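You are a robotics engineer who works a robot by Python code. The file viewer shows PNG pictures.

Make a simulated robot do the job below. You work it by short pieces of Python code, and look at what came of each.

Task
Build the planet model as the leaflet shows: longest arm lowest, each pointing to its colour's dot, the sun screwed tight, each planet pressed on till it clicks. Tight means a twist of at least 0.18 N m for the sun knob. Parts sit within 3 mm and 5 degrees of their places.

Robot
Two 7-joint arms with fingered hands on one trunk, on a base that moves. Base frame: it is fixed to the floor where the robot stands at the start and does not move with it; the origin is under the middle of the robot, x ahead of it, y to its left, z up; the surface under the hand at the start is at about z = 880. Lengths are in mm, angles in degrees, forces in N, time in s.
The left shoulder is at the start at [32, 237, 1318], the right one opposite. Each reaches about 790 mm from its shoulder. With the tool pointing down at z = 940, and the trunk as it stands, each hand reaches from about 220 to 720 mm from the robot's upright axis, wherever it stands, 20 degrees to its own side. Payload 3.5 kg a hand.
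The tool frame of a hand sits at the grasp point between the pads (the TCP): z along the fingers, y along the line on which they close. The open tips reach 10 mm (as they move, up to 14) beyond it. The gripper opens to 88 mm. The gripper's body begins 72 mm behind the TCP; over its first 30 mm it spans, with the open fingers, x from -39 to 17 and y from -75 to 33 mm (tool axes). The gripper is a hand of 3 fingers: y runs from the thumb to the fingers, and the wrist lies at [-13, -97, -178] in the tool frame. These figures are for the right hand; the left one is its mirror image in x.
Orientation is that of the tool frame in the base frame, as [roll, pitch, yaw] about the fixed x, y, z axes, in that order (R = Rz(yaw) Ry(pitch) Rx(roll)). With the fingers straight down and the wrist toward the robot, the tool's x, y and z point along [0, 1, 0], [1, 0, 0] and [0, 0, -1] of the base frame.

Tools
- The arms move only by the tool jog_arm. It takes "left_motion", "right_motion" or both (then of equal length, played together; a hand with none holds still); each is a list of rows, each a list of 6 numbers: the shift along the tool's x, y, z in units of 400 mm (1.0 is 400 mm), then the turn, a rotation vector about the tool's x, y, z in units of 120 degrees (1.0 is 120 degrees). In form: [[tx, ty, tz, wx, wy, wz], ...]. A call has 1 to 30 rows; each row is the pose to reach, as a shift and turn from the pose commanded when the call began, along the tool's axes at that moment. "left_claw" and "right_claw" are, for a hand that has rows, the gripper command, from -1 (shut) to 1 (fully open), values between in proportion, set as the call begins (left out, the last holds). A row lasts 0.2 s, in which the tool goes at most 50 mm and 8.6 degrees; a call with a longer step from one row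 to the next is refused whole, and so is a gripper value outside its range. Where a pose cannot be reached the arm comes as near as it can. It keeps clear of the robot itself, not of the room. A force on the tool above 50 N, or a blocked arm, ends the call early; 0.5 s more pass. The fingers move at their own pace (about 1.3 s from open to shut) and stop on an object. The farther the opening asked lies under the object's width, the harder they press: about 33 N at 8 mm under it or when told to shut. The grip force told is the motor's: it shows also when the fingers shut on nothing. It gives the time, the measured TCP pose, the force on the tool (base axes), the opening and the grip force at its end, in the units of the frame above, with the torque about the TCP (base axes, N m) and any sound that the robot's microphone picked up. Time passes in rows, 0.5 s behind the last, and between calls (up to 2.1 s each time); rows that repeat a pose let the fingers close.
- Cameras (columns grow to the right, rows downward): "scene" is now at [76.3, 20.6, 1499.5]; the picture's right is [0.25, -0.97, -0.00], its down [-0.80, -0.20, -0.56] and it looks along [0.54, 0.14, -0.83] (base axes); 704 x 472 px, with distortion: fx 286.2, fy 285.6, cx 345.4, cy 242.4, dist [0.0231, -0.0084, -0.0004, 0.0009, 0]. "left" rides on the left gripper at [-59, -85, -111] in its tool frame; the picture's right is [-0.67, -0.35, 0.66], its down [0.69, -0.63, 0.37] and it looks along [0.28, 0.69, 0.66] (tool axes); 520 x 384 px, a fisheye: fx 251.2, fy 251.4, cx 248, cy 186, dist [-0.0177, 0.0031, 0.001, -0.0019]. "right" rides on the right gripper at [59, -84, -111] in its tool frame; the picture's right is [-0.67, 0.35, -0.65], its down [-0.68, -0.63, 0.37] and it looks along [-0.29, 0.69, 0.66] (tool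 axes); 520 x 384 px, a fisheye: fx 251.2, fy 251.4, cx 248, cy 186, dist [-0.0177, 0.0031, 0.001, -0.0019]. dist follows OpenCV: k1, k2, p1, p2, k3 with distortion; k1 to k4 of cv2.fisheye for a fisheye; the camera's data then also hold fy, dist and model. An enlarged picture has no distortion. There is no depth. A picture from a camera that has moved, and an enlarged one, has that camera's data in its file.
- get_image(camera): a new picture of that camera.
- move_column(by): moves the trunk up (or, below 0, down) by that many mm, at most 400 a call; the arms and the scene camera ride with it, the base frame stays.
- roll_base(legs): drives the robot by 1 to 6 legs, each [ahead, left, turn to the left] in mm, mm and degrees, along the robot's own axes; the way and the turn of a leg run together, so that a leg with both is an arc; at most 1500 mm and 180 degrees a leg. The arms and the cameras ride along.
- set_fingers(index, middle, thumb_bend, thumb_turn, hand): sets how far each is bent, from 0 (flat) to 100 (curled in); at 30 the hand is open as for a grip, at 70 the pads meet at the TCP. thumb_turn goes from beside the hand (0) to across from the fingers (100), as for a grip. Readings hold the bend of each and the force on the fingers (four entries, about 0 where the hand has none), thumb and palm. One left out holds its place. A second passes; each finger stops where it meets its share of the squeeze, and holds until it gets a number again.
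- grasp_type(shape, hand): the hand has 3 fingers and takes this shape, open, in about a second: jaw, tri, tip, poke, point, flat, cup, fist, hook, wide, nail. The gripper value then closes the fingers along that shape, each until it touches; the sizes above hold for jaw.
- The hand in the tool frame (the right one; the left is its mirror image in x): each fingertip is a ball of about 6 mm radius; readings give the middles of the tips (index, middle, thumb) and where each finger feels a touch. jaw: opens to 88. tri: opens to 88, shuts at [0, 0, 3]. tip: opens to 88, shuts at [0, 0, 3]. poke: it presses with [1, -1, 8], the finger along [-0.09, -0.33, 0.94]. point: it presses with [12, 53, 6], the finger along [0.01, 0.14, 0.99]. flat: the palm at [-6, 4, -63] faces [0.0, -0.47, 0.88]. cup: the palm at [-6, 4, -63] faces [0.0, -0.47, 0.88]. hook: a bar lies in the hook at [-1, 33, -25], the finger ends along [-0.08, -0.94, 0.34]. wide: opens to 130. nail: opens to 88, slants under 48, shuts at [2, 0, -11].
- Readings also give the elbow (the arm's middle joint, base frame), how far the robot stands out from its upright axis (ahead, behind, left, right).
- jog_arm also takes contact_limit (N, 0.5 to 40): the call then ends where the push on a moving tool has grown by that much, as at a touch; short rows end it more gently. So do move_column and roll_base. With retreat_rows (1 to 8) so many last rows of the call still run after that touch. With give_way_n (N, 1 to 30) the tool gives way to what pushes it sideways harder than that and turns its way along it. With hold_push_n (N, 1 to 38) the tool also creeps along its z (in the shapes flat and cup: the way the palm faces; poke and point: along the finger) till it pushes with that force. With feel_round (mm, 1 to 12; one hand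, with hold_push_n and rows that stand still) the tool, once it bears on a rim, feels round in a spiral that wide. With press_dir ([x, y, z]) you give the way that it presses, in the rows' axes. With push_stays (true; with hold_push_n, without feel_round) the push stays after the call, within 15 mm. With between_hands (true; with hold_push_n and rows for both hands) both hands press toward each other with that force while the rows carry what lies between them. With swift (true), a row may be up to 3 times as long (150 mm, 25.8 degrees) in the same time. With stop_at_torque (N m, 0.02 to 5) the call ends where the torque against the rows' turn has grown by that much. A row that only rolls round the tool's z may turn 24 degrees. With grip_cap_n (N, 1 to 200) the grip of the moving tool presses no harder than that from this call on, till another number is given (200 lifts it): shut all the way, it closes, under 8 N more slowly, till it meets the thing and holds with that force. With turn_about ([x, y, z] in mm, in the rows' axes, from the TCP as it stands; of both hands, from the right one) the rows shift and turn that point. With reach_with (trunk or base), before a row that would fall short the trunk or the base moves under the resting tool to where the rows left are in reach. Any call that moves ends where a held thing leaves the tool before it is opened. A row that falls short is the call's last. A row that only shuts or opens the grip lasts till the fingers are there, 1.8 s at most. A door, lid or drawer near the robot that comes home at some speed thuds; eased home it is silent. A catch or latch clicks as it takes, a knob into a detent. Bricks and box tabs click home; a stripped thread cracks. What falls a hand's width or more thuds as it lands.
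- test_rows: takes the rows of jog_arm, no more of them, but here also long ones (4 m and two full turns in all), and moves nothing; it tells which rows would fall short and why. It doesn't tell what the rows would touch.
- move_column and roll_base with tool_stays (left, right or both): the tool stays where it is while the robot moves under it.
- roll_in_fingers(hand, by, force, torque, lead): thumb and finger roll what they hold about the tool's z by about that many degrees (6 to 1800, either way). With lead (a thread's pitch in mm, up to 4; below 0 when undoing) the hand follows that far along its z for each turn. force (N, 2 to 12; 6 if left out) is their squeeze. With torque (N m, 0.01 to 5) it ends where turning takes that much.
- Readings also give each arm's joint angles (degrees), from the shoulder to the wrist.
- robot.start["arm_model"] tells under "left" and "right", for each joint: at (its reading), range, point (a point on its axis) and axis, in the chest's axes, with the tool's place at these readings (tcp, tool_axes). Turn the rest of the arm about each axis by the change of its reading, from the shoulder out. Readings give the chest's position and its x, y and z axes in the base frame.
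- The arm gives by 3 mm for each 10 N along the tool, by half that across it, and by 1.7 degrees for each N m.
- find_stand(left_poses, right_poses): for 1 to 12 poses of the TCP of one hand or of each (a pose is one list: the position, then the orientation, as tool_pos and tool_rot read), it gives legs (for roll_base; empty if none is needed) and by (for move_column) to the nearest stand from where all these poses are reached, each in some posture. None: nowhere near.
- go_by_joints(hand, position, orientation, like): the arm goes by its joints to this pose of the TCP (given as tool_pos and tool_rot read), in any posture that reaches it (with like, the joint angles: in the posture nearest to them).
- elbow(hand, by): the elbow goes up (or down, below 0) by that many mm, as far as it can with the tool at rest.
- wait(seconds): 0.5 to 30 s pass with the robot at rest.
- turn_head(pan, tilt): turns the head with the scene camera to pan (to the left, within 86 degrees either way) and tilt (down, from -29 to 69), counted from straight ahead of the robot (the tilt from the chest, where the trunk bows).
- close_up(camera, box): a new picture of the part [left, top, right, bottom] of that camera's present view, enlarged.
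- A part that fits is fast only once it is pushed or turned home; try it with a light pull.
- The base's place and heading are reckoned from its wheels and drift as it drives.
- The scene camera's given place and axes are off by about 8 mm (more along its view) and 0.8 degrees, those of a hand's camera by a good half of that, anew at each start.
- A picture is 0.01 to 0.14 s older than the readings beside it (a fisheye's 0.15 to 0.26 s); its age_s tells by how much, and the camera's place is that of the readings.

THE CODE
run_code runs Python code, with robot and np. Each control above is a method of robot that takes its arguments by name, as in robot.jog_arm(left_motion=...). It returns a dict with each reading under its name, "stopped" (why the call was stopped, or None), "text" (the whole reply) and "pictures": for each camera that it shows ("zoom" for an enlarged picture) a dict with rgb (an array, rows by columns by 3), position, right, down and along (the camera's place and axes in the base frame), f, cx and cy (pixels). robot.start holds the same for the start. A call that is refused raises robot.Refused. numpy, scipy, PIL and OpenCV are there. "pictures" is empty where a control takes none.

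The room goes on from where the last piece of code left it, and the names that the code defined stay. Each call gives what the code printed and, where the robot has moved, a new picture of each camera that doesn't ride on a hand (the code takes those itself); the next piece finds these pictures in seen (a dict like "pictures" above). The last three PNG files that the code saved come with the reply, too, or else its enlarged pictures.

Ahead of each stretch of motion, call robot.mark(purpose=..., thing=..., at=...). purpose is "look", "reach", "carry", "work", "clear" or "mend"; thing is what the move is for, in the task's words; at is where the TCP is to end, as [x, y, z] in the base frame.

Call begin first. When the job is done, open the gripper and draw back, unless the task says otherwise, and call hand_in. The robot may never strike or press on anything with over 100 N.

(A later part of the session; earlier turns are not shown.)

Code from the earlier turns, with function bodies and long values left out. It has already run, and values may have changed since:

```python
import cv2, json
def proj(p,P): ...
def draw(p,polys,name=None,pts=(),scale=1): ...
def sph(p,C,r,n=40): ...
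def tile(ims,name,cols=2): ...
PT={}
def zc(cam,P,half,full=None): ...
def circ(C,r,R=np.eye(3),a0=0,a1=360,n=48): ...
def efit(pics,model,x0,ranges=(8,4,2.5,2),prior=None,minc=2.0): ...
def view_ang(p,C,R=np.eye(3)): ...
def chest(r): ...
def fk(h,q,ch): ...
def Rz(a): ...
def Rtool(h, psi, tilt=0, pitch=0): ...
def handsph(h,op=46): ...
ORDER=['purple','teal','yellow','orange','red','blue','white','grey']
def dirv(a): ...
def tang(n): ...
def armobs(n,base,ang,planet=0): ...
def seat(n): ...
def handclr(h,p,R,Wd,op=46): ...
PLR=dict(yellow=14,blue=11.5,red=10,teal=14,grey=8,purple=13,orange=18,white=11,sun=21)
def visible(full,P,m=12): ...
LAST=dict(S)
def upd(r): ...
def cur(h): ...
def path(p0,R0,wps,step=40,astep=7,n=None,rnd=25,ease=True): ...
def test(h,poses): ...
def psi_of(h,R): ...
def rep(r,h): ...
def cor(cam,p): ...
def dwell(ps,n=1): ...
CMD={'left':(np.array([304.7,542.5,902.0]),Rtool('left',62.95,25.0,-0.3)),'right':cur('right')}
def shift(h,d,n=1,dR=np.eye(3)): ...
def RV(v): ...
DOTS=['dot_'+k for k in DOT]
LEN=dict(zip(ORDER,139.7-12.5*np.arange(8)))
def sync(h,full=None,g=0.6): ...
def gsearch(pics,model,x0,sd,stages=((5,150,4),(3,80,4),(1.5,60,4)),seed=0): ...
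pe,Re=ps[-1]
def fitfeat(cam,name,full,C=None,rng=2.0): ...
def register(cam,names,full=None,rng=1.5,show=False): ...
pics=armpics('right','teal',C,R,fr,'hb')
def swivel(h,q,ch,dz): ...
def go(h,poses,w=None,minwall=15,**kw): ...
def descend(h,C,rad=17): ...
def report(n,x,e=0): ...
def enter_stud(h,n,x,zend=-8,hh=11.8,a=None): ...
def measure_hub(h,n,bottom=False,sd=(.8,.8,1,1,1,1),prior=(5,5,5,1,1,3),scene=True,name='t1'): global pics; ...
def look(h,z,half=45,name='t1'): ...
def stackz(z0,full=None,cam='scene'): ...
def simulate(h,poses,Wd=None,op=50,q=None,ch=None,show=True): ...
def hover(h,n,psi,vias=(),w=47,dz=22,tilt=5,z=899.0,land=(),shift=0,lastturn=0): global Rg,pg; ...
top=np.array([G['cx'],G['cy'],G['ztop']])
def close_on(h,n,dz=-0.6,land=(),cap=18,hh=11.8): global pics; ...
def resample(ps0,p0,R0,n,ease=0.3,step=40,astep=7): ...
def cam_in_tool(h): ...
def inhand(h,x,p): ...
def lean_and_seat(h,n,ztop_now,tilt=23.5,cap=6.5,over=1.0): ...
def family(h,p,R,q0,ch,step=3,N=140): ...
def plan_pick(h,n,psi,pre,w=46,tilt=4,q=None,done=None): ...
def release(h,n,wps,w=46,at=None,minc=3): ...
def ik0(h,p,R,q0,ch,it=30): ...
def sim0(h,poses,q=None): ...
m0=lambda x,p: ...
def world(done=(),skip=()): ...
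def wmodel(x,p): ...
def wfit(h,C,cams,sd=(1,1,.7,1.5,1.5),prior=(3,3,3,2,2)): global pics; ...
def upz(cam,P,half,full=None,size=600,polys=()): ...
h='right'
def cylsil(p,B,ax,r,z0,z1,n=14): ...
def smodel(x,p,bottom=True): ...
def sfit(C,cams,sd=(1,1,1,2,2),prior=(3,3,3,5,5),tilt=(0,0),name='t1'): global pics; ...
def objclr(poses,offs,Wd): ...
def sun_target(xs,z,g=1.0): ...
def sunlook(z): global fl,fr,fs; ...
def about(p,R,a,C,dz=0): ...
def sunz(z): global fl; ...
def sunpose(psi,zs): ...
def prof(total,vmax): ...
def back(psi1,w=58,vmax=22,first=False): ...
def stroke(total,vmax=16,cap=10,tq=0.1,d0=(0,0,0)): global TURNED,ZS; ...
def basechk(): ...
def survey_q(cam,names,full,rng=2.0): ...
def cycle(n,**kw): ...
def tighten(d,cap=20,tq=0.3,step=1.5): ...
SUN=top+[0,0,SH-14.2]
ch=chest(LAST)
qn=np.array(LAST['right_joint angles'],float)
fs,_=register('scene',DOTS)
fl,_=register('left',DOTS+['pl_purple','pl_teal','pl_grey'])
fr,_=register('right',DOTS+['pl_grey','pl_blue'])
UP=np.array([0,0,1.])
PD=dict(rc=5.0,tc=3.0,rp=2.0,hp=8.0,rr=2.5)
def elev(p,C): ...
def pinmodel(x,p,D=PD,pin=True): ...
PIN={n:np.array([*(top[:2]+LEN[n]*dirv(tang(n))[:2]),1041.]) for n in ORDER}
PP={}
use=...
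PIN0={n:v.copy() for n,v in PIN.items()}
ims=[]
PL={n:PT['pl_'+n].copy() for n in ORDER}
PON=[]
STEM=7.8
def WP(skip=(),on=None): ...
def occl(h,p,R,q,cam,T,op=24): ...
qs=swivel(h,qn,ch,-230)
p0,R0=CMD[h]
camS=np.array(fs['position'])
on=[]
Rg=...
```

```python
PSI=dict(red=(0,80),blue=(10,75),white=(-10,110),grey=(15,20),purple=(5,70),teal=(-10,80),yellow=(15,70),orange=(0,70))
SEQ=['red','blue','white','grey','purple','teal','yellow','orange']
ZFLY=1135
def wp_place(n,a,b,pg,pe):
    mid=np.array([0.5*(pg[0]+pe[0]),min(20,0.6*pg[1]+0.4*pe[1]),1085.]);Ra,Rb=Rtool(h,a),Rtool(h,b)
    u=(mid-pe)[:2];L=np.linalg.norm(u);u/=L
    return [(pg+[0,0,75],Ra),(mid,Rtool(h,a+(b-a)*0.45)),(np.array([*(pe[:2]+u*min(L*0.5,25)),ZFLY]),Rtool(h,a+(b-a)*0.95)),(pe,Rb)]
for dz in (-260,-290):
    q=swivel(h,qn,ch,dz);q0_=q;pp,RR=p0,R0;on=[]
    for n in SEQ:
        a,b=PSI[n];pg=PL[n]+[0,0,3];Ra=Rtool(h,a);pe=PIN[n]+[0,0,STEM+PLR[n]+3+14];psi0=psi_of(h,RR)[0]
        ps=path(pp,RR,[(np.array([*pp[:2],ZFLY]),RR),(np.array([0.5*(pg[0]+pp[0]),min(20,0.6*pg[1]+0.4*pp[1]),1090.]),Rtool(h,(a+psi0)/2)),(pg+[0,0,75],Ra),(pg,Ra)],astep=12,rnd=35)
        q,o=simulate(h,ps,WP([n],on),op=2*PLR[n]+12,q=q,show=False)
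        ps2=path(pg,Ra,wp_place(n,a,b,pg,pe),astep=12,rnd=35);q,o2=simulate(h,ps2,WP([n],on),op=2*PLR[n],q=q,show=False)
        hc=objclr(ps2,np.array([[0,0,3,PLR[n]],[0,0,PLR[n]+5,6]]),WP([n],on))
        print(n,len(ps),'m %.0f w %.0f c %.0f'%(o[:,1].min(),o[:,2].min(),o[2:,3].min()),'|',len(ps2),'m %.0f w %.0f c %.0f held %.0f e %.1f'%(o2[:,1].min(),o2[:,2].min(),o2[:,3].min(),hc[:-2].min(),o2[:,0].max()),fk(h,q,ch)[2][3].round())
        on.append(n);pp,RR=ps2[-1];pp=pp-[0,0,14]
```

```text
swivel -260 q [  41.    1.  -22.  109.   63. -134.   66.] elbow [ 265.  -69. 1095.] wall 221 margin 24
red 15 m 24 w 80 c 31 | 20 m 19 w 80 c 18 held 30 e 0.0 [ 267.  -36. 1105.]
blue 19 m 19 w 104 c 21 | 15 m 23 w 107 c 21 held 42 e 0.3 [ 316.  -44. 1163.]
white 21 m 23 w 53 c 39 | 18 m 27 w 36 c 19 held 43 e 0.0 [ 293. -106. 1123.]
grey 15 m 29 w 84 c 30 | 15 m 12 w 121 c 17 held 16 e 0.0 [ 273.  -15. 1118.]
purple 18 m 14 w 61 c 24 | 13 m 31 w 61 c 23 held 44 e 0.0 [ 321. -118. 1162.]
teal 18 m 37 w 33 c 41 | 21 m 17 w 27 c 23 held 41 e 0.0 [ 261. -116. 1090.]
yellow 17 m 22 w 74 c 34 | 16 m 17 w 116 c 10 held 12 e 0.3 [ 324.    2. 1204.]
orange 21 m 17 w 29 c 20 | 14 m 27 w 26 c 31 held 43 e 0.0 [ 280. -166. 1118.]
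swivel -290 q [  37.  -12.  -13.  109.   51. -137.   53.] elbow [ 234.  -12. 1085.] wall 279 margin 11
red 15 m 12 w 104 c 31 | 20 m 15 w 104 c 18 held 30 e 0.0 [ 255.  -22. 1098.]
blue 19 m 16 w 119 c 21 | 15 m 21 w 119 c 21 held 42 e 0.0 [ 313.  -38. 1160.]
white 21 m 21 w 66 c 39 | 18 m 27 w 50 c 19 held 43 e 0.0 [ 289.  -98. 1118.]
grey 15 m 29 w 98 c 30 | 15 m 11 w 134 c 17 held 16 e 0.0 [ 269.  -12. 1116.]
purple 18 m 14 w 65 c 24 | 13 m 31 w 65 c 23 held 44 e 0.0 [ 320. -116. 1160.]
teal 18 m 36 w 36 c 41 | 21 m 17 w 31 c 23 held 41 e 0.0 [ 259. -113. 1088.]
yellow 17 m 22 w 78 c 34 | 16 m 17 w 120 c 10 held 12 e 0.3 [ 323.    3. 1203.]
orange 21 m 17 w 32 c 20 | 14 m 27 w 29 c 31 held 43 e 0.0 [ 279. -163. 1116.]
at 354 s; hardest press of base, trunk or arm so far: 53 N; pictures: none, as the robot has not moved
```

```python
POF=np.array([-1.8,-0.3,3.0]);RS=5.5
def plmodel(n):
    r=PLR[n];H=r+STEM
    def m(x,p,hide=True):
        C=np.array(x[:3]);R=RV([x[3],x[4],0]);ax=R[:,2];B=C-ax*H;va=view_ang(p,C);el=elev(p,C);L=[sph(p,C,r,60)]
        key=(id(p),n)
        cand=cylsil(p,B,ax,RS,0.5,8.5,9)+([circ(B+ax*0.2,RS-0.1,R,va-88,va+88,24)] if el>0 else [circ(B+ax*0.2,RS-0.1,R,va+95,va+265,24)])
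        if key not in VIS:
            VIS[key]=[]
            for l in cand:
                d=l-p['position'];d/=np.linalg.norm(d,axis=1)[:,None];k=np.where(np.linalg.norm(np.cross(C-p['position'],d),axis=1)>r+0.5)[0];VIS[key].append(k if len(k)>2 else None)
        return L+[l[k] for l,k in zip(cand,VIS[key]) if k is not None]
    return m
VIS={}
def plfit(n,C,cams,sd=(1,1,1,3,3),prior=(3,3,3,6,6),tilt=(0,0),name='t1',extra=None):
    global pics
    VIS.clear();m=plmodel(n);r=PLR[n];pics=[zc(c,C-[0,0,7],r+16,f) for c,f in cams]
    for p in pics: m([*C,*tilt],p)
    x,s=max([gsearch(pics,m,[*C,*tilt],sd,seed=k) for k in range(2)],key=lambda a:a[1]);x2,e=efit(pics,m,x,ranges=(4,3,2),prior=prior);print(n,x,x2,'e %.2f'%e)
    ims=[]
    for p in pics:
        im=draw(p,m(x2,p)+(extra(p) if extra else []));uv=proj(p,C-[0,0,7])[0];s_=np.linalg.norm(proj(p,C-[0,0,7]+np.array(p['right']))[0]-uv)*(r+16)
        ims.append(cv2.warpAffine(im,np.array([[260/s_,0,260-uv[0]*260/s_],[0,260/s_,260-uv[1]*260/s_]]),(520,520),flags=cv2.INTER_CUBIC))
    tile(ims,name,3);return x2
def remaining(n=None): return ['pl_'+k for k in ORDER if k not in PON and k!=n and k!='yellow']
def safe(ps,Wd,op,minc=6,skip=0):
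    q,o=simulate(h,ps,Wd,op=op);_,o0=sim0(h,ps);print('  clr',o[:,3].round());t=test(h,ps)
    return 'every row' in t['text'] and o[skip:,3].min()>minc and min(o[:,2].min(),o0[:,2].min())>18 and len(ps)<=30
def pl_reach(n,vias,w=None,pre=()):
    global pg,Rg
    fs,_=register('scene',DOTS);f=fitfeat('scene','pl_'+n,fs);print('scene sees',f['C']-PL[n],'%.2f %.2f'%(f['e'],f['sup']))
    Rg=Rtool(h,PSI[n][0]);pg=PL[n]-Rg@POF;w=w or 2*PLR[n]+12;hi=PLR[n]+12
    ps=list(pre)+path(*CMD[h],list(vias)+[(pg+[0,0,70],Rg),(pg+[0,0,hi],Rg)],astep=12,rnd=30,step=38)
    ps+=[(pg+[0,0,hi*k],Rg) for k in (0.55,0.2,0.03,0)]
    assert safe(ps,WP([n]),w,skip=len(pre)+1)
    robot.mark(purpose='reach',thing=n+' planet',at=[float(v) for v in pg.round()])
    r=go(h,ps,w=w);assert not r['stopped']
    return pl_check(n)
def pl_check(n):
    global fr,CT
    fr,_=register(h,DOTS+remaining(n)+['pl_'+n]);sync(h,fr,0.6)
    x=plfit(n,PL[n],[(h,fr)],sd=(.5,.5,.3,1,1));pc,Rc=CMD[h]
    CT=inhand(h,[*x[:5],0],cor(h,fr))[0];print('planet in tool: by camera',CT,'by record',Rc.T@(PL[n]-pc),'off',x[:3]-PL[n],'tips',LAST[h+'_fingertips']);return x
robot.mark(purpose='reach',thing='red planet',at=[float(v) for v in PL['red'].round()])
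r=upd(robot.elbow(hand='right',by=-260));rep(r,h)
n='red';x=pl_reach(n,[(np.array([535,0,1090.]),Rtool(h,15))])
```

```text
t=356.1 right [ 483.6  138.  1122.3] psi/tilt/pitch [26.3  0.  -0. ] F [-0.3, -0.2, -0.3] T [0.0, 0.0, -0.01] w 52.4 g 0.0 stop: None
   q [42.2, 2.7, -23.5, 109.2, 64.1, -132.8, 67.6] elbow [268.7, -77.4, 1102.0] wall 212
reg scene world [-0.1  -0.03  0.04] [-0.01  0.    0.01] 7 max 0.4
scene sees [-1.37 -0.84 -0.62] 9.00 0.16
sim right 18 rows err 0.2 margin 27 elbowwall 70 clr 32 q [ 24.  25.  -9.  79.  42. -73.  32.] elbow [ 199. -215. 1072.]
  plain: err 0.2 margin 27 wall [204. 191. 176. 160. 143. 126. 111.  98.  87.  79.  72.  70.  72.  74.  75.  77.  77.  77.] [ 24.  25.  -9.  79.  42. -73.  32.]
  clr [ 57.  52.  55.  70.  84. 106. 121. 109.  89.  78.  70.  58.  48.  41.  36.  33.  32.  32.]
test: every row is in reach
right fingertips at the last pose, as now bent (base frame): [[612.0, -163.0, 909.0], [612.0, -177.0, 908.0], [547.0, -168.0, 909.0]]
t=360.9 right [ 580.6 -166.1  911.8] psi/tilt/pitch [-0.  0. -0.] F [0.5, 0.2, 0.4] T [0.02, 0.01, -0.02] w 31.2 g 0.0 stop: None
   q [24.6, 29.5, -13.8, 80.1, 44.1, -71.9, 36.0] elbow [197.8, -231.9, 1082.3] wall 61
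   meas-cmd [ 0.67 -0.78  1.18] [ 0.  0. -0.] ff [0.1, 0.0, 0.1, 0.0, 0.0, 0.1]
reg right world [-1.24  0.05 -0.95] [-0.12 -0.07  0.1 ] 4 max 1.0
sync right cam [-0.66 -0.    0.43] tool [ 0.67 -0.78  1.18] rot [ 0.02  0.14 -0.04]
red [ 579.69 -167.35  907.37    0.12   -0.48] [ 579.29 -167.    907.95   -0.02   -0.31] e 0.25
planet in tool: by camera [-1.67  0.35  2.88] by record [-1.59 -0.26  3.46] off [-0.34  0.12  0.33] tips [[4.9, 21.8, 3.3], [-8.4, 22.2, 2.8], [0.7, -22.0, 1.9]]
at 361 s; hardest press of base, trunk or arm so far: 53 N; pictures: scene, t1.png
```

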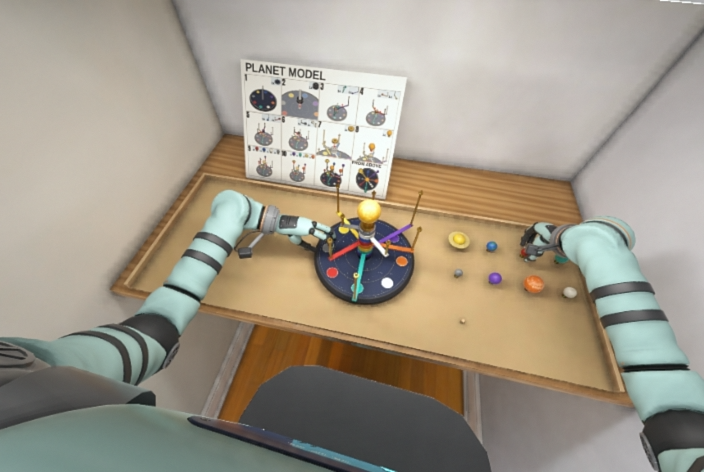

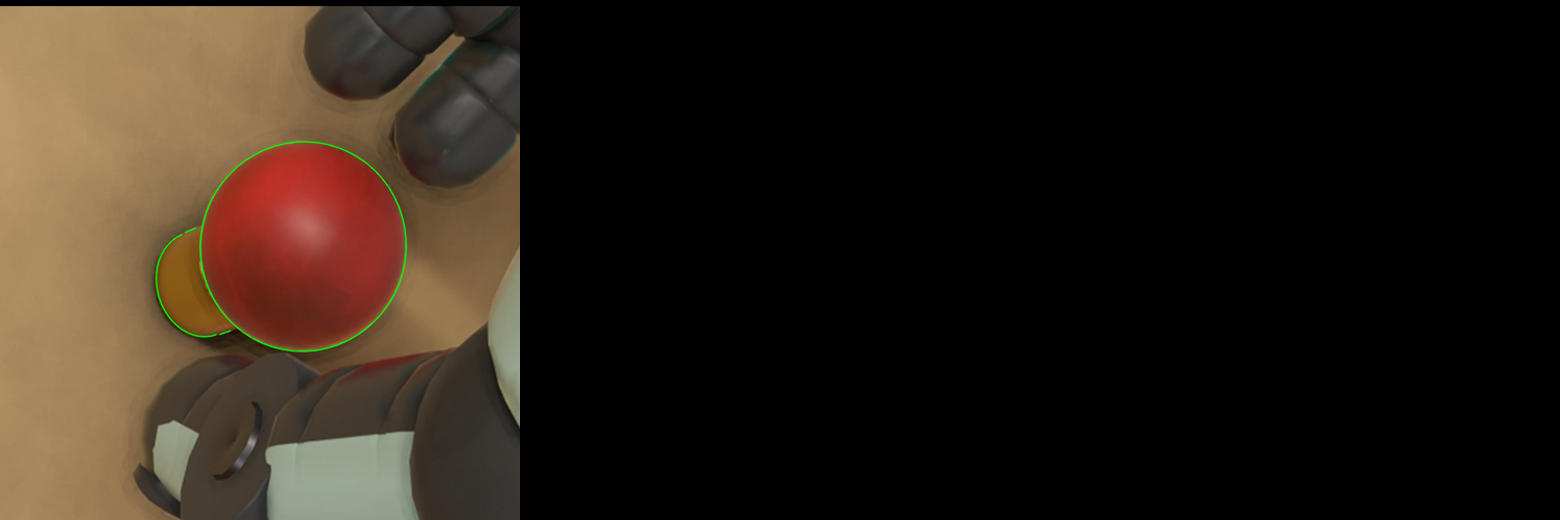

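```python
def pl_close(n,cap=12,d=(0,0,0),rows=4):
    global fr,PO,PR
    r=go(h,dwell(shift(h,d),rows),w=0,grip_cap_n=cap);print(r[h+'_fingertips'],r[h+'_touch'])
    fr,_=register(h,DOTS+remaining(n));sync(h,fr,0.5);pc,Rc=CMD[h]
    x=plfit(n,PL[n],[(h,fr)],sd=(1,1,.5,3,3));PO=Rc.T@(x[:3]-pc);PR=Rc.T@RV([x[3],x[4],0]);print('moved',x[:3]-PL[n],'in tool',PO,inhand(h,[*x[:5],0],cor(h,fr))[0]);return x
x=pl_close(n,12)
```

```text
t=362.6 right [ 581.1 -165.7  912.2] psi/tilt/pitch [-0.   0.1 -0. ] F [1.9, 0.8, 1.1] T [-0.01, -0.02, 0.02] w 10.7 g 12.6 stop: None
   q [24.6, 29.5, -13.8, 80.1, 44.2, -71.9, 36.0] elbow [197.8, -231.9, 1082.3] wall 61
   meas-cmd [ 1.21 -0.17  1.12] [ 0.09 -0.09  0.03] ff [8.2, 3.3, 0.0, 0.1, 9.6, 0.1]
[[4.5, 9.2, 3.8], [-10.3, 10.4, 2.8], [-0.2, -12.6, 1.6]] [[3.1, 7.1, 5.9], [-6.9, 7.4, 5.3], [-1.4, -9.0, 2.9]]
reg right world [-1.64  0.24 -0.64] [-0.16 -0.15  0.1 ] 3 max 0.8
sync right cam [-0.66  0.94  0.47] tool [ 1.21 -0.17  1.12] rot [ 0.09  0.07 -0.01]
red [ 579.51 -168.07  906.96    2.88    0.7 ] [ 578.78 -167.59  907.98    2.17   -0.32] e 0.26
moved [-0.85 -0.47  0.36] in tool [-2.28 -1.19  3.48] [-2.96 -0.09  3.36]
at 363 s; hardest press of base, trunk or arm so far: 53 N; pictures: scene, t1.png
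```

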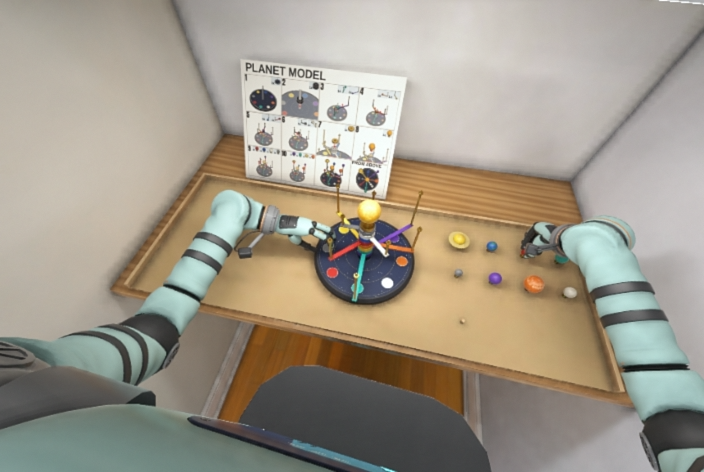

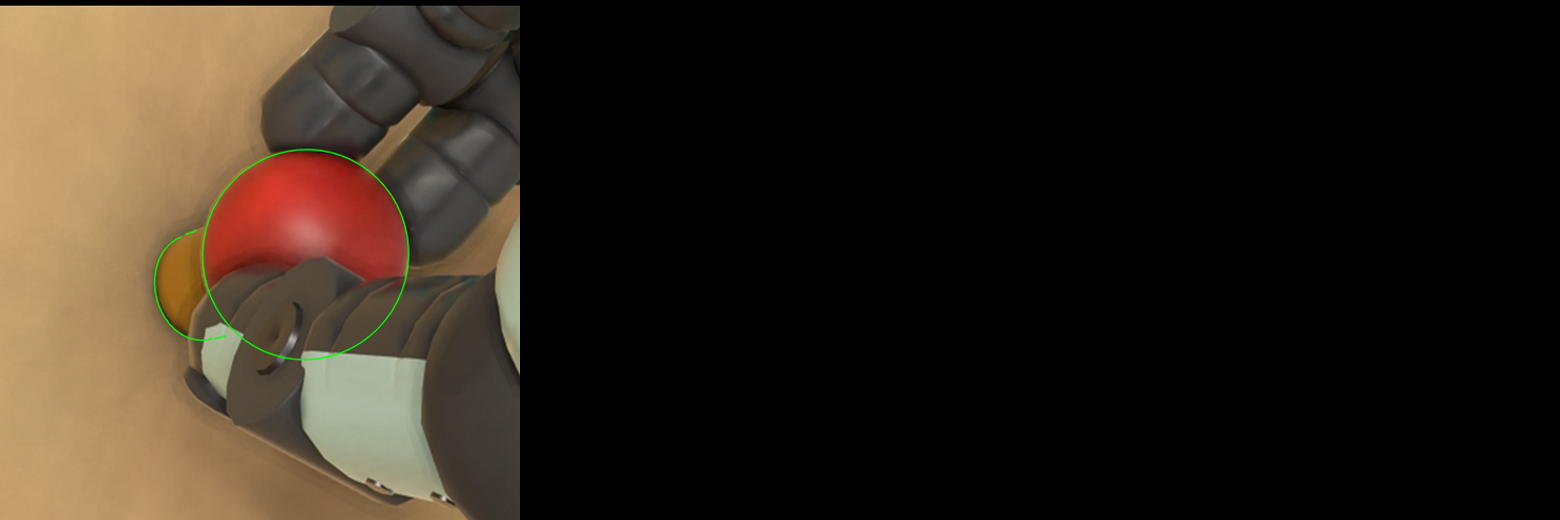

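```python
def pl_carry(n,gap=6,vias=None,minc=6):
    global pe,Re
    pc,Rc=CMD[h];a=psi_of(h,Rc)[0];b=PSI[n][1];Re=Rz(b-a)@Rc;H=PLR[n]+STEM
    pe=PIN[n]+[0,0,8+gap+H]-Re@PO
    wps=vias(pc,pe) if vias else [(w[0],Rz(psi_of(h,w[1])[0]-a)@Rc) for w in wp_place(n,a,b,pc,pe)[:-1]]
    ps=[(pc+[0,0,d],Rc) for d in (3,9)]+path(pc+[0,0,9],Rc,wps+[(pe+[0,0,3],Re)],astep=8,rnd=32,step=40)+[(pe,Re)]
    Wd=WP([n]);hc=objclr(ps,np.array([[*PO,PLR[n]],[*(PO+[0,0,PLR[n]+2]),6]]+([[*(PO+22*dirv(t)),3.5] for t in range(0,360,20)] if n=='yellow' else [])),Wd);print('held',hc.round())
    assert safe(ps,Wd,2*PLR[n]-4 if n!='yellow' else 44,minc) and hc[:-3].min()>8
    robot.mark(purpose='carry',thing=n+' planet',at=[float(v) for v in (pe-[0,0,8+gap]).round()])
    r=go(h,dwell(ps));assert not r['stopped'];return r
def pl_look(n,cams=('left','right','scene'),**kw):
    global FU
    FU={}
    for c in cams: FU[c]=register(c,DOTS+(['pl_purple','pl_teal','pl_grey'] if c=='left' and 'grey' not in PON and n!='grey' else []))[0]
    if h in FU: sync(h,FU[h],0.3)
    pc,Rc=CMD[h];x=plfit(n,pc+Rc@PO,[(c,FU[c]) for c in cams if visible(cor(c,FU[c]),pc)],extra=lambda p:pinmodel(PIN[n],p),**kw)
    pl_report(n,x);return x
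def pl_report(n,x):
    B=x[:3]-RV([x[3],x[4],0])[:,2]*(PLR[n]+STEM);pc,Rc=CMD[h];print('centre',x[:3]-PIN[n],'bottom',B-PIN[n],'tilt',x[3:5],'in tool',Rc.T@(x[:3]-pc))
r=pl_carry(n);x=pl_look(n,sd=(1.5,1.5,1.5,3,3))
```

```text
held [ 54.  55.  57.  64.  75.  76.  77.  87. 106. 122. 107.  78.  49.  35.  47.  37.  30.  39.  52.  44.  23.   8.   5.]
sim right 23 rows err 0.2 margin 25 elbowwall 48 clr 18 q [  49.    2.  -40.   95.   80. -104.   22.] elbow [ 288.  -57. 1122.]
  plain: err 0.2 margin 24 wall [ 59.  58.  56.  52.  49.  48.  49.  51.  54.  58.  65.  75.  91. 109. 129. 151. 173. 194. 213. 222. 227. 231. 231.] [  49.    1.  -39.   95.   80. -104.   22.]
  clr [ 41.  43.  50.  58.  70.  77.  79.  92. 110. 123.  98.  68.  43.  40.  46.  30.  27.  41.  56.  50.  32.  20.  18.]
test: every row is in reach
right fingertips at the last pose, as now bent (base frame): [[404.0, 279.0, 1072.0], [418.0, 276.0, 1073.0], [404.0, 255.0, 1074.0]]
t=368.1 right [ 406.5  269.  1076.4] psi/tilt/pitch [79.7 -0.4 -0.3] F [0.1, 0.4, -0.1] T [-0.01, -0.03, -0.01] w 9.6 g 11.7 stop: None
   q [59.4, 12.5, -53.0, 96.3, 83.6, -87.1, 25.9] elbow [326.3, -93.8, 1175.2] wall 193
   meas-cmd [-0.04  1.91 -0.5 ] [-0.26 -0.42 -0.3 ] ff [6.3, 4.6, 0.0, 0.0, 8.9, 0.0]
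reg left world [-0.67 -0.2  -0.51] [ 0.    0.09 -0.02] 8 max 2.1
reg right world [-0.83 -0.29  0.15] [-0.08 -0.06  0.18] 3 max 0.4
reg scene world [-0.04 -0.1  -0.01] [-0.01  0.02  0.01] 7 max 0.6
sync right cam [-1.2   1.49 -1.52] tool [-0.04  1.91 -0.5 ] rot [-0.2  -0.29 -0.4 ]
red [ 409.5   267.65 1068.82   -1.55   -0.79] [ 409.61  267.53 1068.96   -0.98   -0.55] e 0.38
centre [ 1.03  2.02 27.19] bottom [1.2  1.72 9.54] tilt [-0.98 -0.55] in tool [-3.23  0.53  7.62]
at 368 s; hardest press of base, trunk or arm so far: 53 N; pictures: scene, t1.png
```

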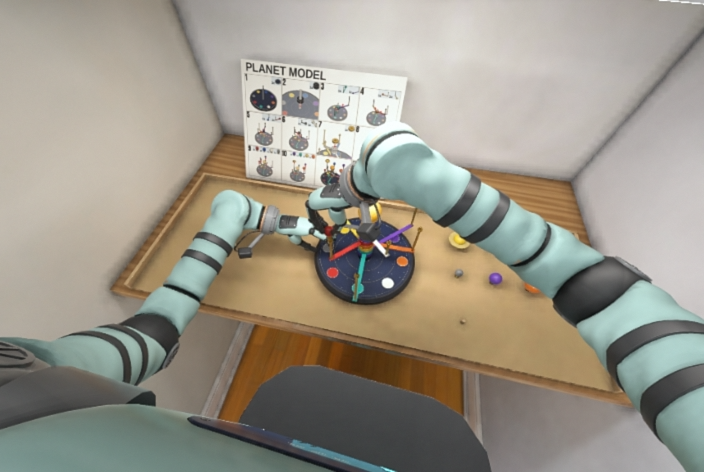

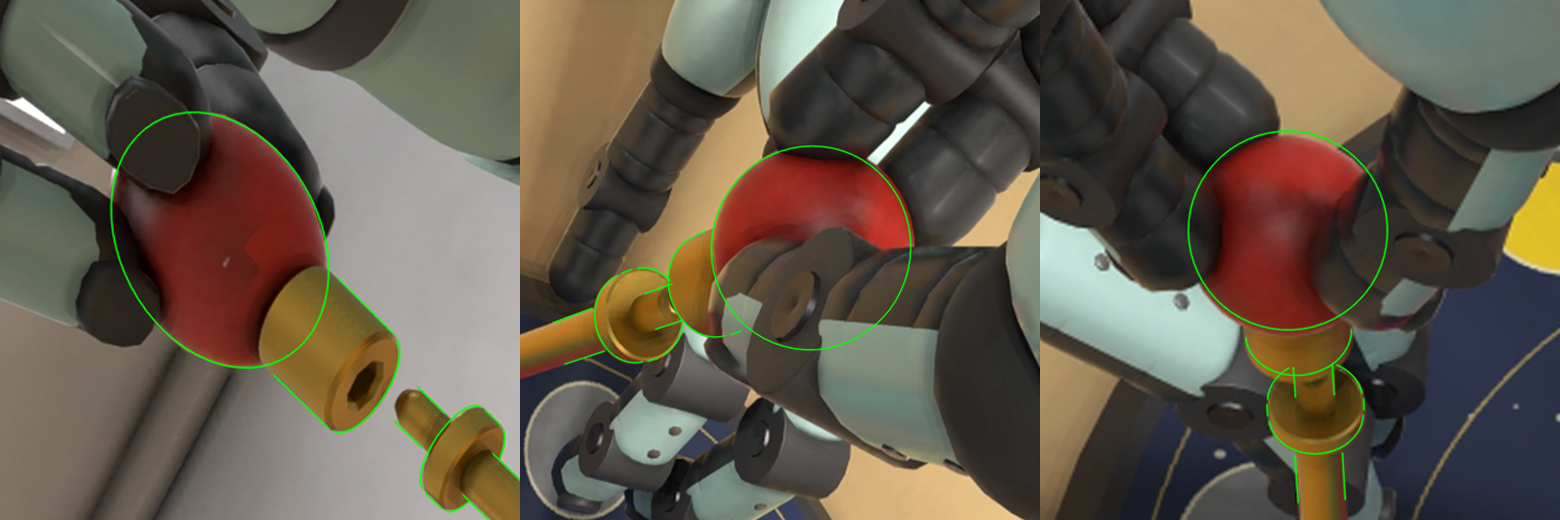

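```python
def pl_enter(n,x,e=(0,0,0),lim=4,zend=-1.0,tg=0.7):
    pc,Rc=CMD[h];H=PLR[n]+STEM;C=x[:3]-np.array(e);ax=RV([x[3],x[4],0])[:,2];B=C-ax*H
    dR=RV([-x[3]*tg,-x[4]*tg,0]);z0=max(9.8,min(B[2]-PIN[n][2],11));pt=PIN[n]+[0,0,z0]+dR@(pc-B);Rt=dR@Rc
    zs=[z0,z0-0.8]+list(np.arange(z0-2.2,zend+0.7,-1.6))+[zend]
    r=go(h,[(pt+[0,0,z-z0],Rt) for z in zs],contact_limit=lim);print('now at',(CMD[h][0]-pt)[2]+z0,[l for l in r['text'].split('\n') if 'sound' in l or 'click' in l]);return r
r=pl_enter(n,x,e=(-0.4,1.2,-0.7));pc,Rc=CMD[h];PO=np.array([-3.2,0.0,7.0])
x=pl_look(n,sd=(1,1,1.5,2,2))
```

```text
t=370.2 right [ 405.8  267.  1065.7] psi/tilt/pitch [79.9  0.1  0.3] F [-0.6, -0.5, 2.3] T [0.01, -0.03, 0.01] w 10.4 g 12.0 stop: None
   q [57.8, 12.8, -53.2, 96.4, 82.7, -85.6, 24.1] elbow [325.1, -96.9, 1163.6] wall 190
    ['heard: snap']
   meas-cmd [0.9  0.22 0.32] [-0.2  -0.33  0.02] ff [6.5, 6.5, 0.1, 0.1, 10.0, 0.0]
now at -1.0 []
reg left world [-1.99 -0.96  0.35] [-0.01 -0.   -0.06] 8 max 1.0
reg right world [-1.31 -0.25 -0.24] [-0.11 -0.09  0.22] 4 max 0.6
reg scene world [-0.03 -0.1   0.01] [-0.01  0.02  0.01] 6 max 0.3
sync right cam [-1.6  -0.03  0.86] tool [0.9  0.22 0.32] rot [-0.21 -0.25 -0.02]
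red [ 407.48  265.75 1060.44   -1.6     1.11] [ 407.44  265.67 1060.24   -0.85    0.1 ] e 0.37
centre [-1.13  0.16 18.48] bottom [-1.16 -0.1   0.83] tilt [-0.85  0.1 ] in tool [-2.88 -0.69  5.3 ]
at 370 s; hardest press of base, trunk or arm so far: 53 N; pictures: scene, t1.png
```

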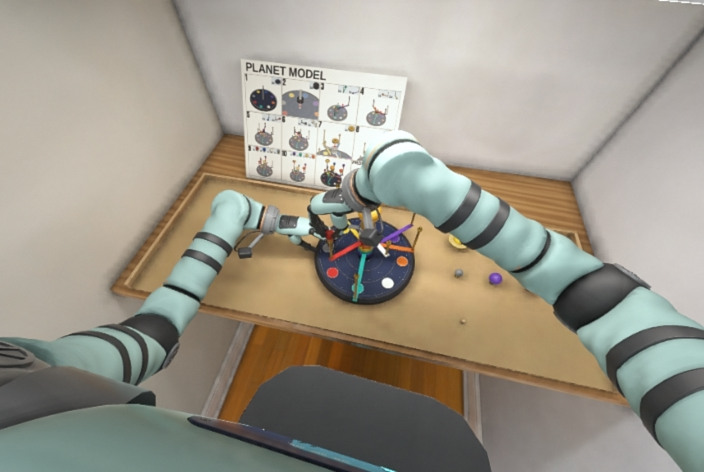

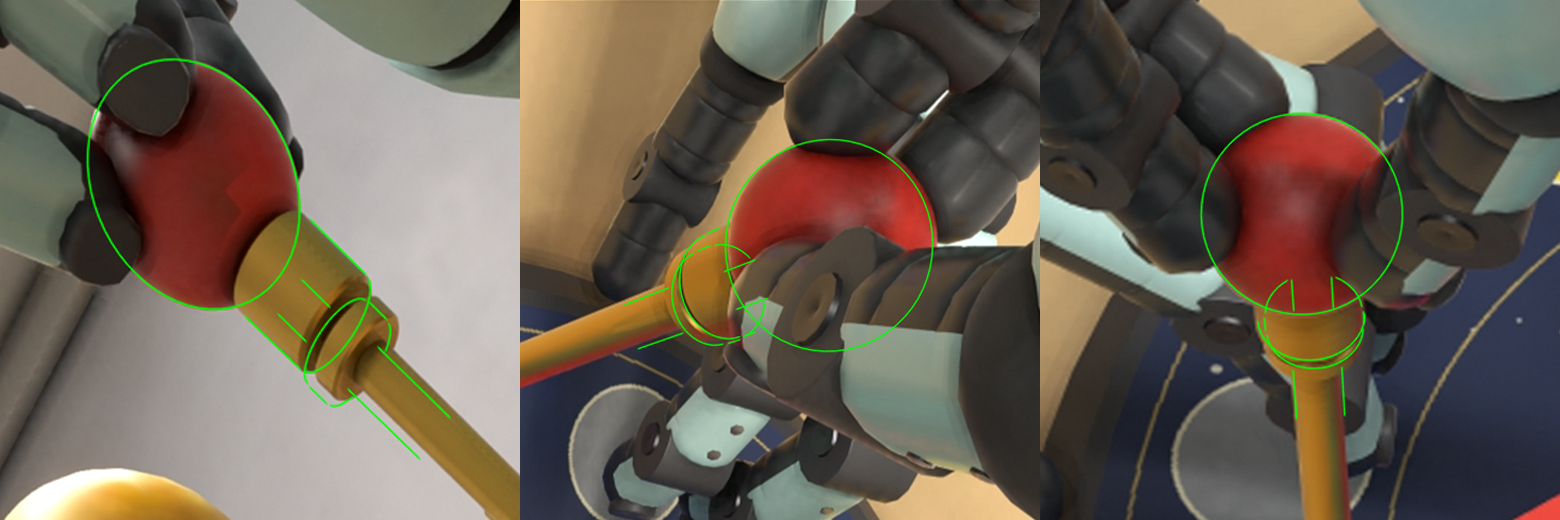

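```python
def pl_pull(n,d=3.0,lim=4):
    robot.mark(purpose='work',thing=n+' planet',at=[float(v) for v in (CMD[h][0]+[0,0,d]).round()])
    r=go(h,dwell(shift(h,[0,0,d],3),2),contact_limit=lim);print([l for l in r['text'].split('\n') if 'mean' in l or 'heard' in l])
    return r
def side(n,cams=('left','right','scene'),name='t1',half=20):
    tile([upz(c,PIN[n]+[0,0,8],half,None,520)[0] for c in cams],name,3)
side(n,name='t2');r=pl_pull(n);side(n)
```

```text
t=371.3 right [ 405.9  265.8 1066.9] psi/tilt/pitch [80.   0.1  0.3] F [0.2, -0.7, -0.9] T [-0.02, 0.02, 0.03] w 10.3 g 11.7 stop: None
   q [57.9, 13.0, -53.1, 96.6, 83.0, -85.8, 24.2] elbow [325.4, -97.6, 1165.6] wall 190
   meas-cmd [ 1.14 -1.01 -1.66] [-0.14 -0.26  0.12] ff [5.8, 6.3, 0.0, 0.0, 9.0, 0.0]
['left_mean force: [0.17, -0.17, 0.31]', 'right_mean force: [0.52, -0.47, -1.91]']
at 371 s; hardest press of base, trunk or arm so far: 53 N; pictures: scene, t2.png, t1.png
```

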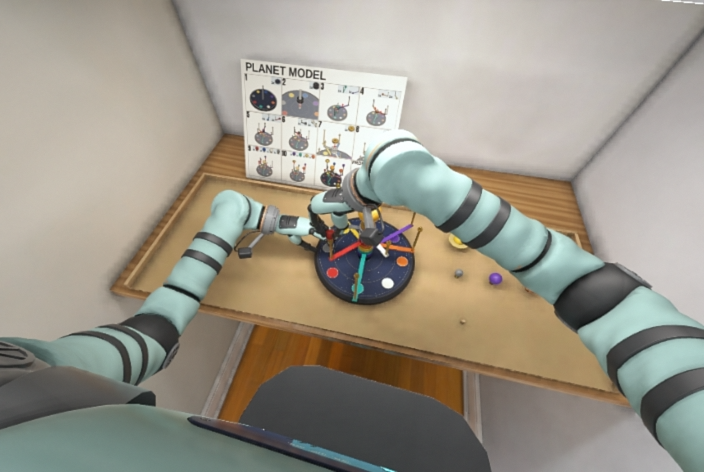

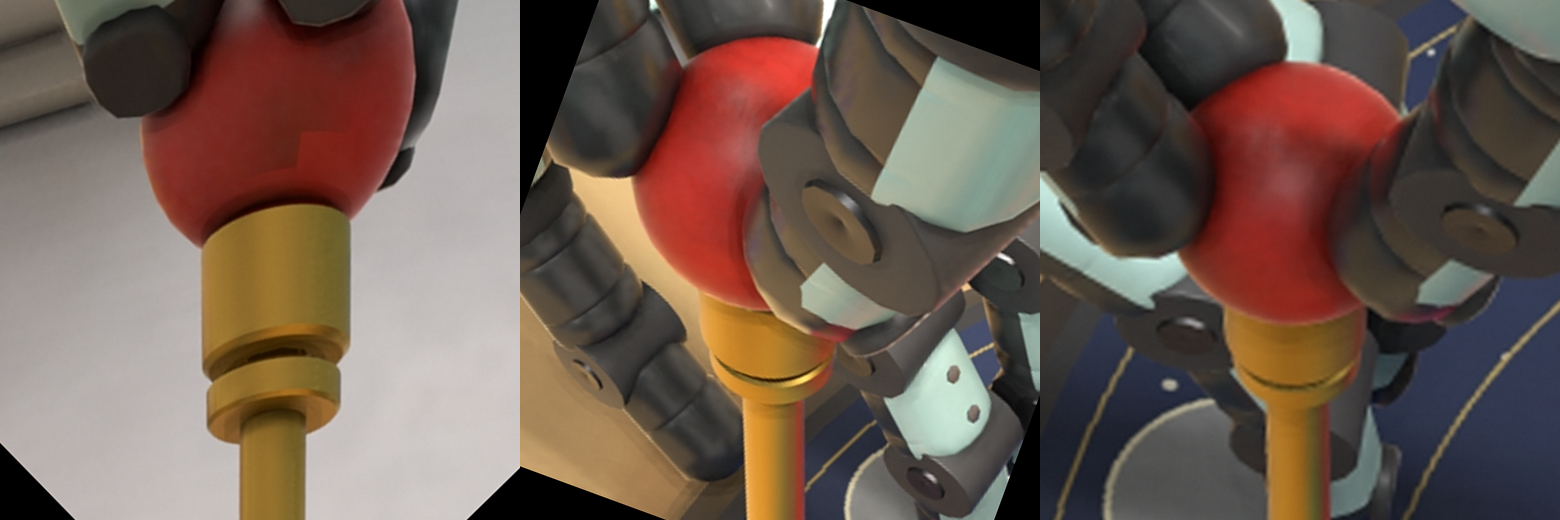

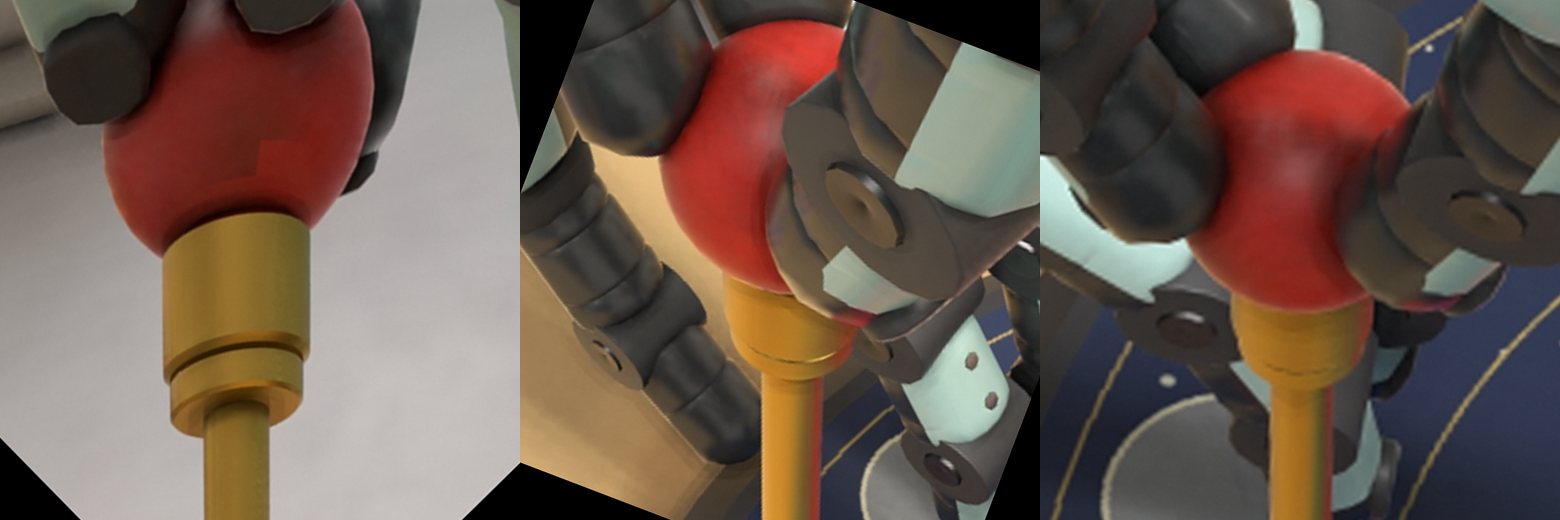

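```python
def pl_release(n,to,psi_to,w=None,zf=1125):
    p0,R0=CMD[h];w=w or 2*PLR[n]+11;PON.append(n) if n not in PON else None
    a=psi_of(h,R0)[0]
    ps=[(p0,R0)]+path(p0,R0,[(np.array([*p0[:2],zf]),R0),(np.array(to,float),Rtool(h,psi_to))],astep=8,rnd=25)
    Wd=WP();assert safe(ps,Wd,w,minc=1.5,skip=1)
    robot.mark(purpose='clear',thing=n+' planet',at=[float(v) for v in to])
    r=go(h,ps,w=w);assert not r['stopped'];return r
POF=np.array([-2.2,-0.5,1.6])
r=pl_release('red',[450,180,1135],62)
side('red',('left','scene'),'t2')
n='blue';x=pl_reach(n,[(np.array([530,30,1095.]),Rtool(h,30))])
```

```text
sim right 6 rows err 0.0 margin 36 elbowwall 120 clr 5 q [ 62.  27. -47. 107.  88. -94.  44.] elbow [ 337. -166. 1206.]
  plain: err 0.0 margin 36 wall [190. 191. 189. 161. 136. 120.] [ 62.  27. -47. 107.  88. -94.  44.]
  clr [ 5. 17. 44. 49. 32. 32.]
test: every row is in reach
right fingertips at the last pose, as now bent (base frame): [[449.0, 190.0, 1133.0], [462.0, 185.0, 1133.0], [445.0, 170.0, 1134.0]]
t=374.0 right [ 452.3  180.2 1131.7] psi/tilt/pitch [62.   0.1  0.4] F [-0.7, 1.0, 0.6] T [-0.02, -0.02, -0.01] w 30.9 g 0.1 stop: None
   q [61.3, 27.2, -46.5, 106.7, 87.8, -93.1, 43.3] elbow [338.6, -167.6, 1200.3] wall 119
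   meas-cmd [ 2.3  0.2 -3.3] [ 0.4 -0.1 -0. ] ff [0.0, 0.1, 0.0, 0.0, 0.0, 0.0]
reg scene world [-0.01 -0.21  0.02] [-0.    0.04  0.01] 7 max 0.4
scene sees [0.13 0.22 0.01] 0.04 0.93
sim right 18 rows err 0.2 margin 36 elbowwall 15 clr 30 q [ 34.  39. -41.  82.  50. -63.  47.] elbow [ 235. -257. 1124.]
  plain: err 0.2 margin 36 wall [110.  97.  83.  68.  53.  41.  31.  24.  19.  16.  15.  18.  23.  27.  30.  32.  33.  34.] [ 34.  39. -41.  82.  50. -63.  47.]
  clr [30. 33. 45. 54. 60. 66. 75. 92. 91. 75. 69. 59. 47. 40. 38. 38. 38. 37.]
test: every row is in reach
right fingertips at the last pose, as now bent (base frame): [[594.0, -80.0, 913.0], [597.0, -94.0, 912.0], [553.0, -92.0, 914.0]]
Traceback (most recent call last):
  File "code180", line 11, in <module>
    n='blue';x=pl_reach(n,[(np.array([530,30,1095.]),Rtool(h,30))])
               ~~~~~~~~^^^^^^^^^^^^^^^^^^^^^^^^^^^^^^^^^^^^^^^^^^^^
  File "code175", line 35, in pl_reach
    assert safe(ps,WP([n]),w,skip=len(pre)+1)
           ~~~~^^^^^^^^^^^^^^^^^^^^^^^^^^^^^^
AssertionError
at 374 s; hardest press of base, trunk or arm so far: 53 N; pictures: scene, t2.png
```

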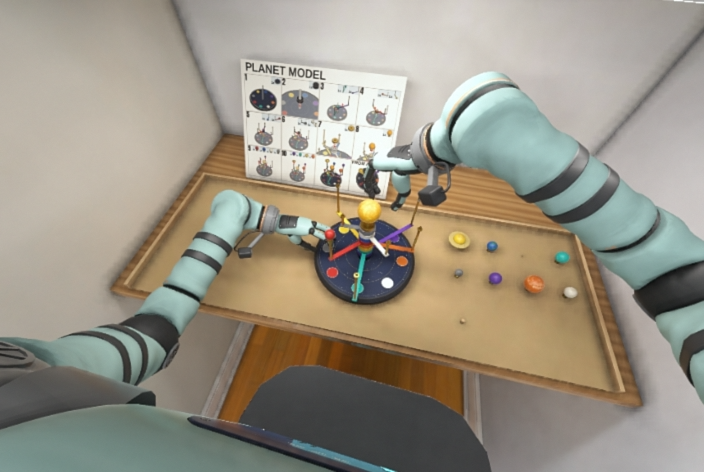

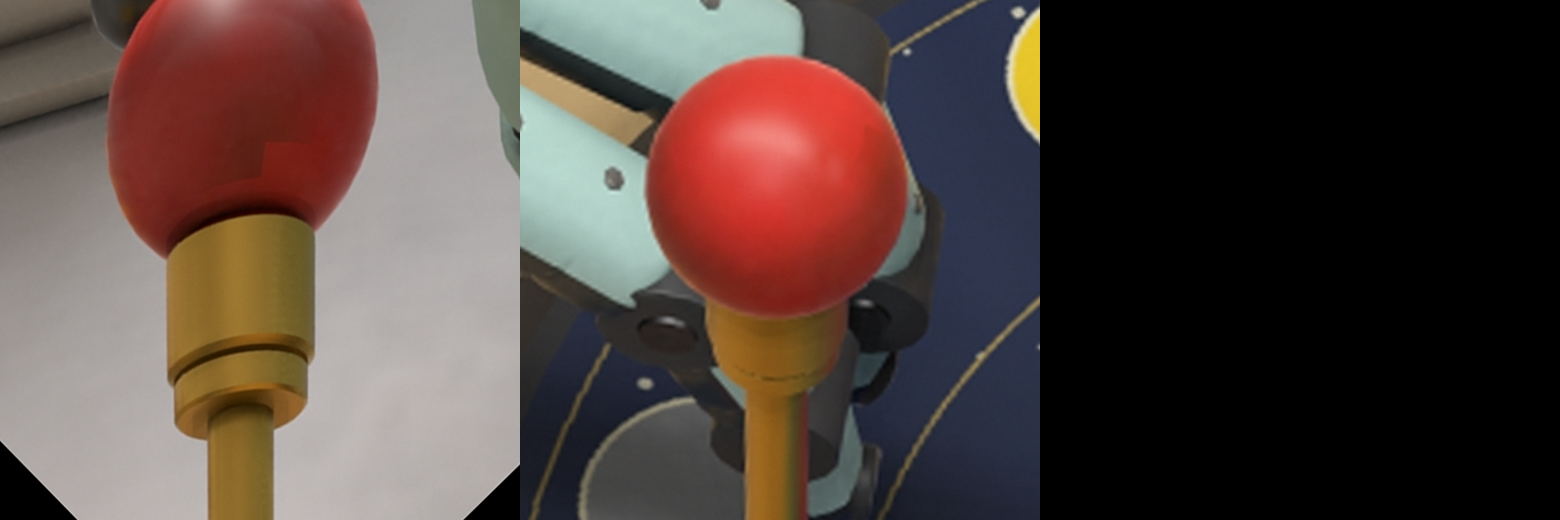

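```python
def try_reach(n,vias_f,psis,dzs=(0,)):
    ch=chest(LAST);qn=np.array(LAST['right_joint angles'],float)
    for dz in dzs:
        qs=swivel(h,qn,ch,dz) if dz else qn
        for a in psis:
            Rg=Rtool(h,a);pg=PL[n]-Rg@POF;ps=path(*CMD[h],vias_f(a)+[(pg+[0,0,70],Rg),(pg,Rg)],astep=12,rnd=30,step=38)
            q,o=simulate(h,ps,WP([n]),op=2*PLR[n]+12,q=qs,show=False);print(dz,a,'wall %.0f margin %.0f clr %.0f'%(o[:,2].min(),o[:,1].min(),o[:,3].min()))
try_reach('blue',lambda a:[(np.array([545,40,1095.]),Rtool(h,a+15))],(0,-15,-30),(0,-70))
```

```text
0 0 wall 18 margin 36 clr 29
0 -15 wall 26 margin 35 clr 30
0 -30 wall 40 margin 34 clr 30
swivel -70 q [  49.   11.  -29.  106.   85. -117.   42.] elbow [ 302. -107. 1132.] wall 181 margin 34
-70 0 wall 75 margin 35 clr 29
-70 -15 wall 76 margin 35 clr 30
-70 -30 wall 86 margin 28 clr 30
at 374 s; hardest press of base, trunk or arm so far: 53 N; pictures: none, as the robot has not moved
```

```python
n='blue';robot.mark(purpose='reach',thing='blue planet',at=[float(v) for v in PL[n].round()])
r=upd(robot.elbow(hand='right',by=-85));rep(r,h)
x=pl_reach(n,[(np.array([530,30,1095.]),Rtool(h,30))])
```

```text
t=375.1 right [ 450.9  182.1 1132. ] psi/tilt/pitch [62.1  0.2  0.3] F [-0.9, -1.0, 0.3] T [-0.01, 0.01, -0.01] w 31.0 g 0.0 stop: None
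   q [46.6, 5.2, -24.7, 105.7, 83.9, -123.7, 40.5] elbow [288.4, -83.8, 1116.9] wall 205
reg scene world [-0.06 -0.11  0.04] [-0.    0.02  0.01] 7 max 0.4
scene sees [ 0.03  0.13 -0.04] 0.03 0.47
sim right 18 rows err 0.3 margin 30 elbowwall 103 clr 30 q [ 25.  19. -12.  81.  41. -75.  28.] elbow [ 205. -185. 1063.]
  plain: err 0.3 margin 30 wall [197. 187. 176. 164. 152. 141. 132. 123. 116. 110. 105. 103. 104. 105. 106. 107. 108. 108.] [ 25.  19. -12.  81.  41. -75.  28.]
  clr [30. 33. 45. 54. 60. 66. 75. 92. 91. 75. 69. 59. 47. 40. 38. 38. 38. 37.]
test: every row is in reach
right fingertips at the last pose, as now bent (base frame): [[596.0, -82.0, 913.0], [598.0, -96.0, 912.0], [554.0, -94.0, 914.0]]
t=379.5 right [575.9 -86.2 911.5] psi/tilt/pitch [10.2 -0.1 -0. ] F [-0.4, -0.7, 0.6] T [0.03, -0.02, -0.02] w 35.3 g 0.1 stop: None
   q [25.9, 23.2, -17.1, 82.1, 43.2, -73.5, 31.7] elbow [208.1, -199.7, 1069.2] wall 92
   meas-cmd [-0.48  0.73  0.1 ] [-0.1  -0.02  0.2 ] ff [0.0, 0.0, 0.0, 0.0, 0.0, 0.0]
reg right world [-0.54 -0.7  -0.73] [-0.12  0.    0.17] 4 max 0.7
sync right cam [-1.44  1.3  -1.36] tool [-0.48  0.73  0.1 ] rot [-0.04  0.01  0.12]
blue [576.43 -89.2  909.35  -0.26  -0.43] [576.27 -89.09 909.54  -0.23  -0.2 ] e 0.22
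planet in tool: by camera [-3.66  0.81  0.41] by record [-2.92 -0.02  1.18] off [ 0.    0.09 -0.26] tips [[5.4, 24.0, 2.9], [-8.1, 24.6, 3.4], [-0.2, -24.1, 1.7]]
at 380 s; hardest press of base, trunk or arm so far: 53 N; pictures: scene, t1.png
```

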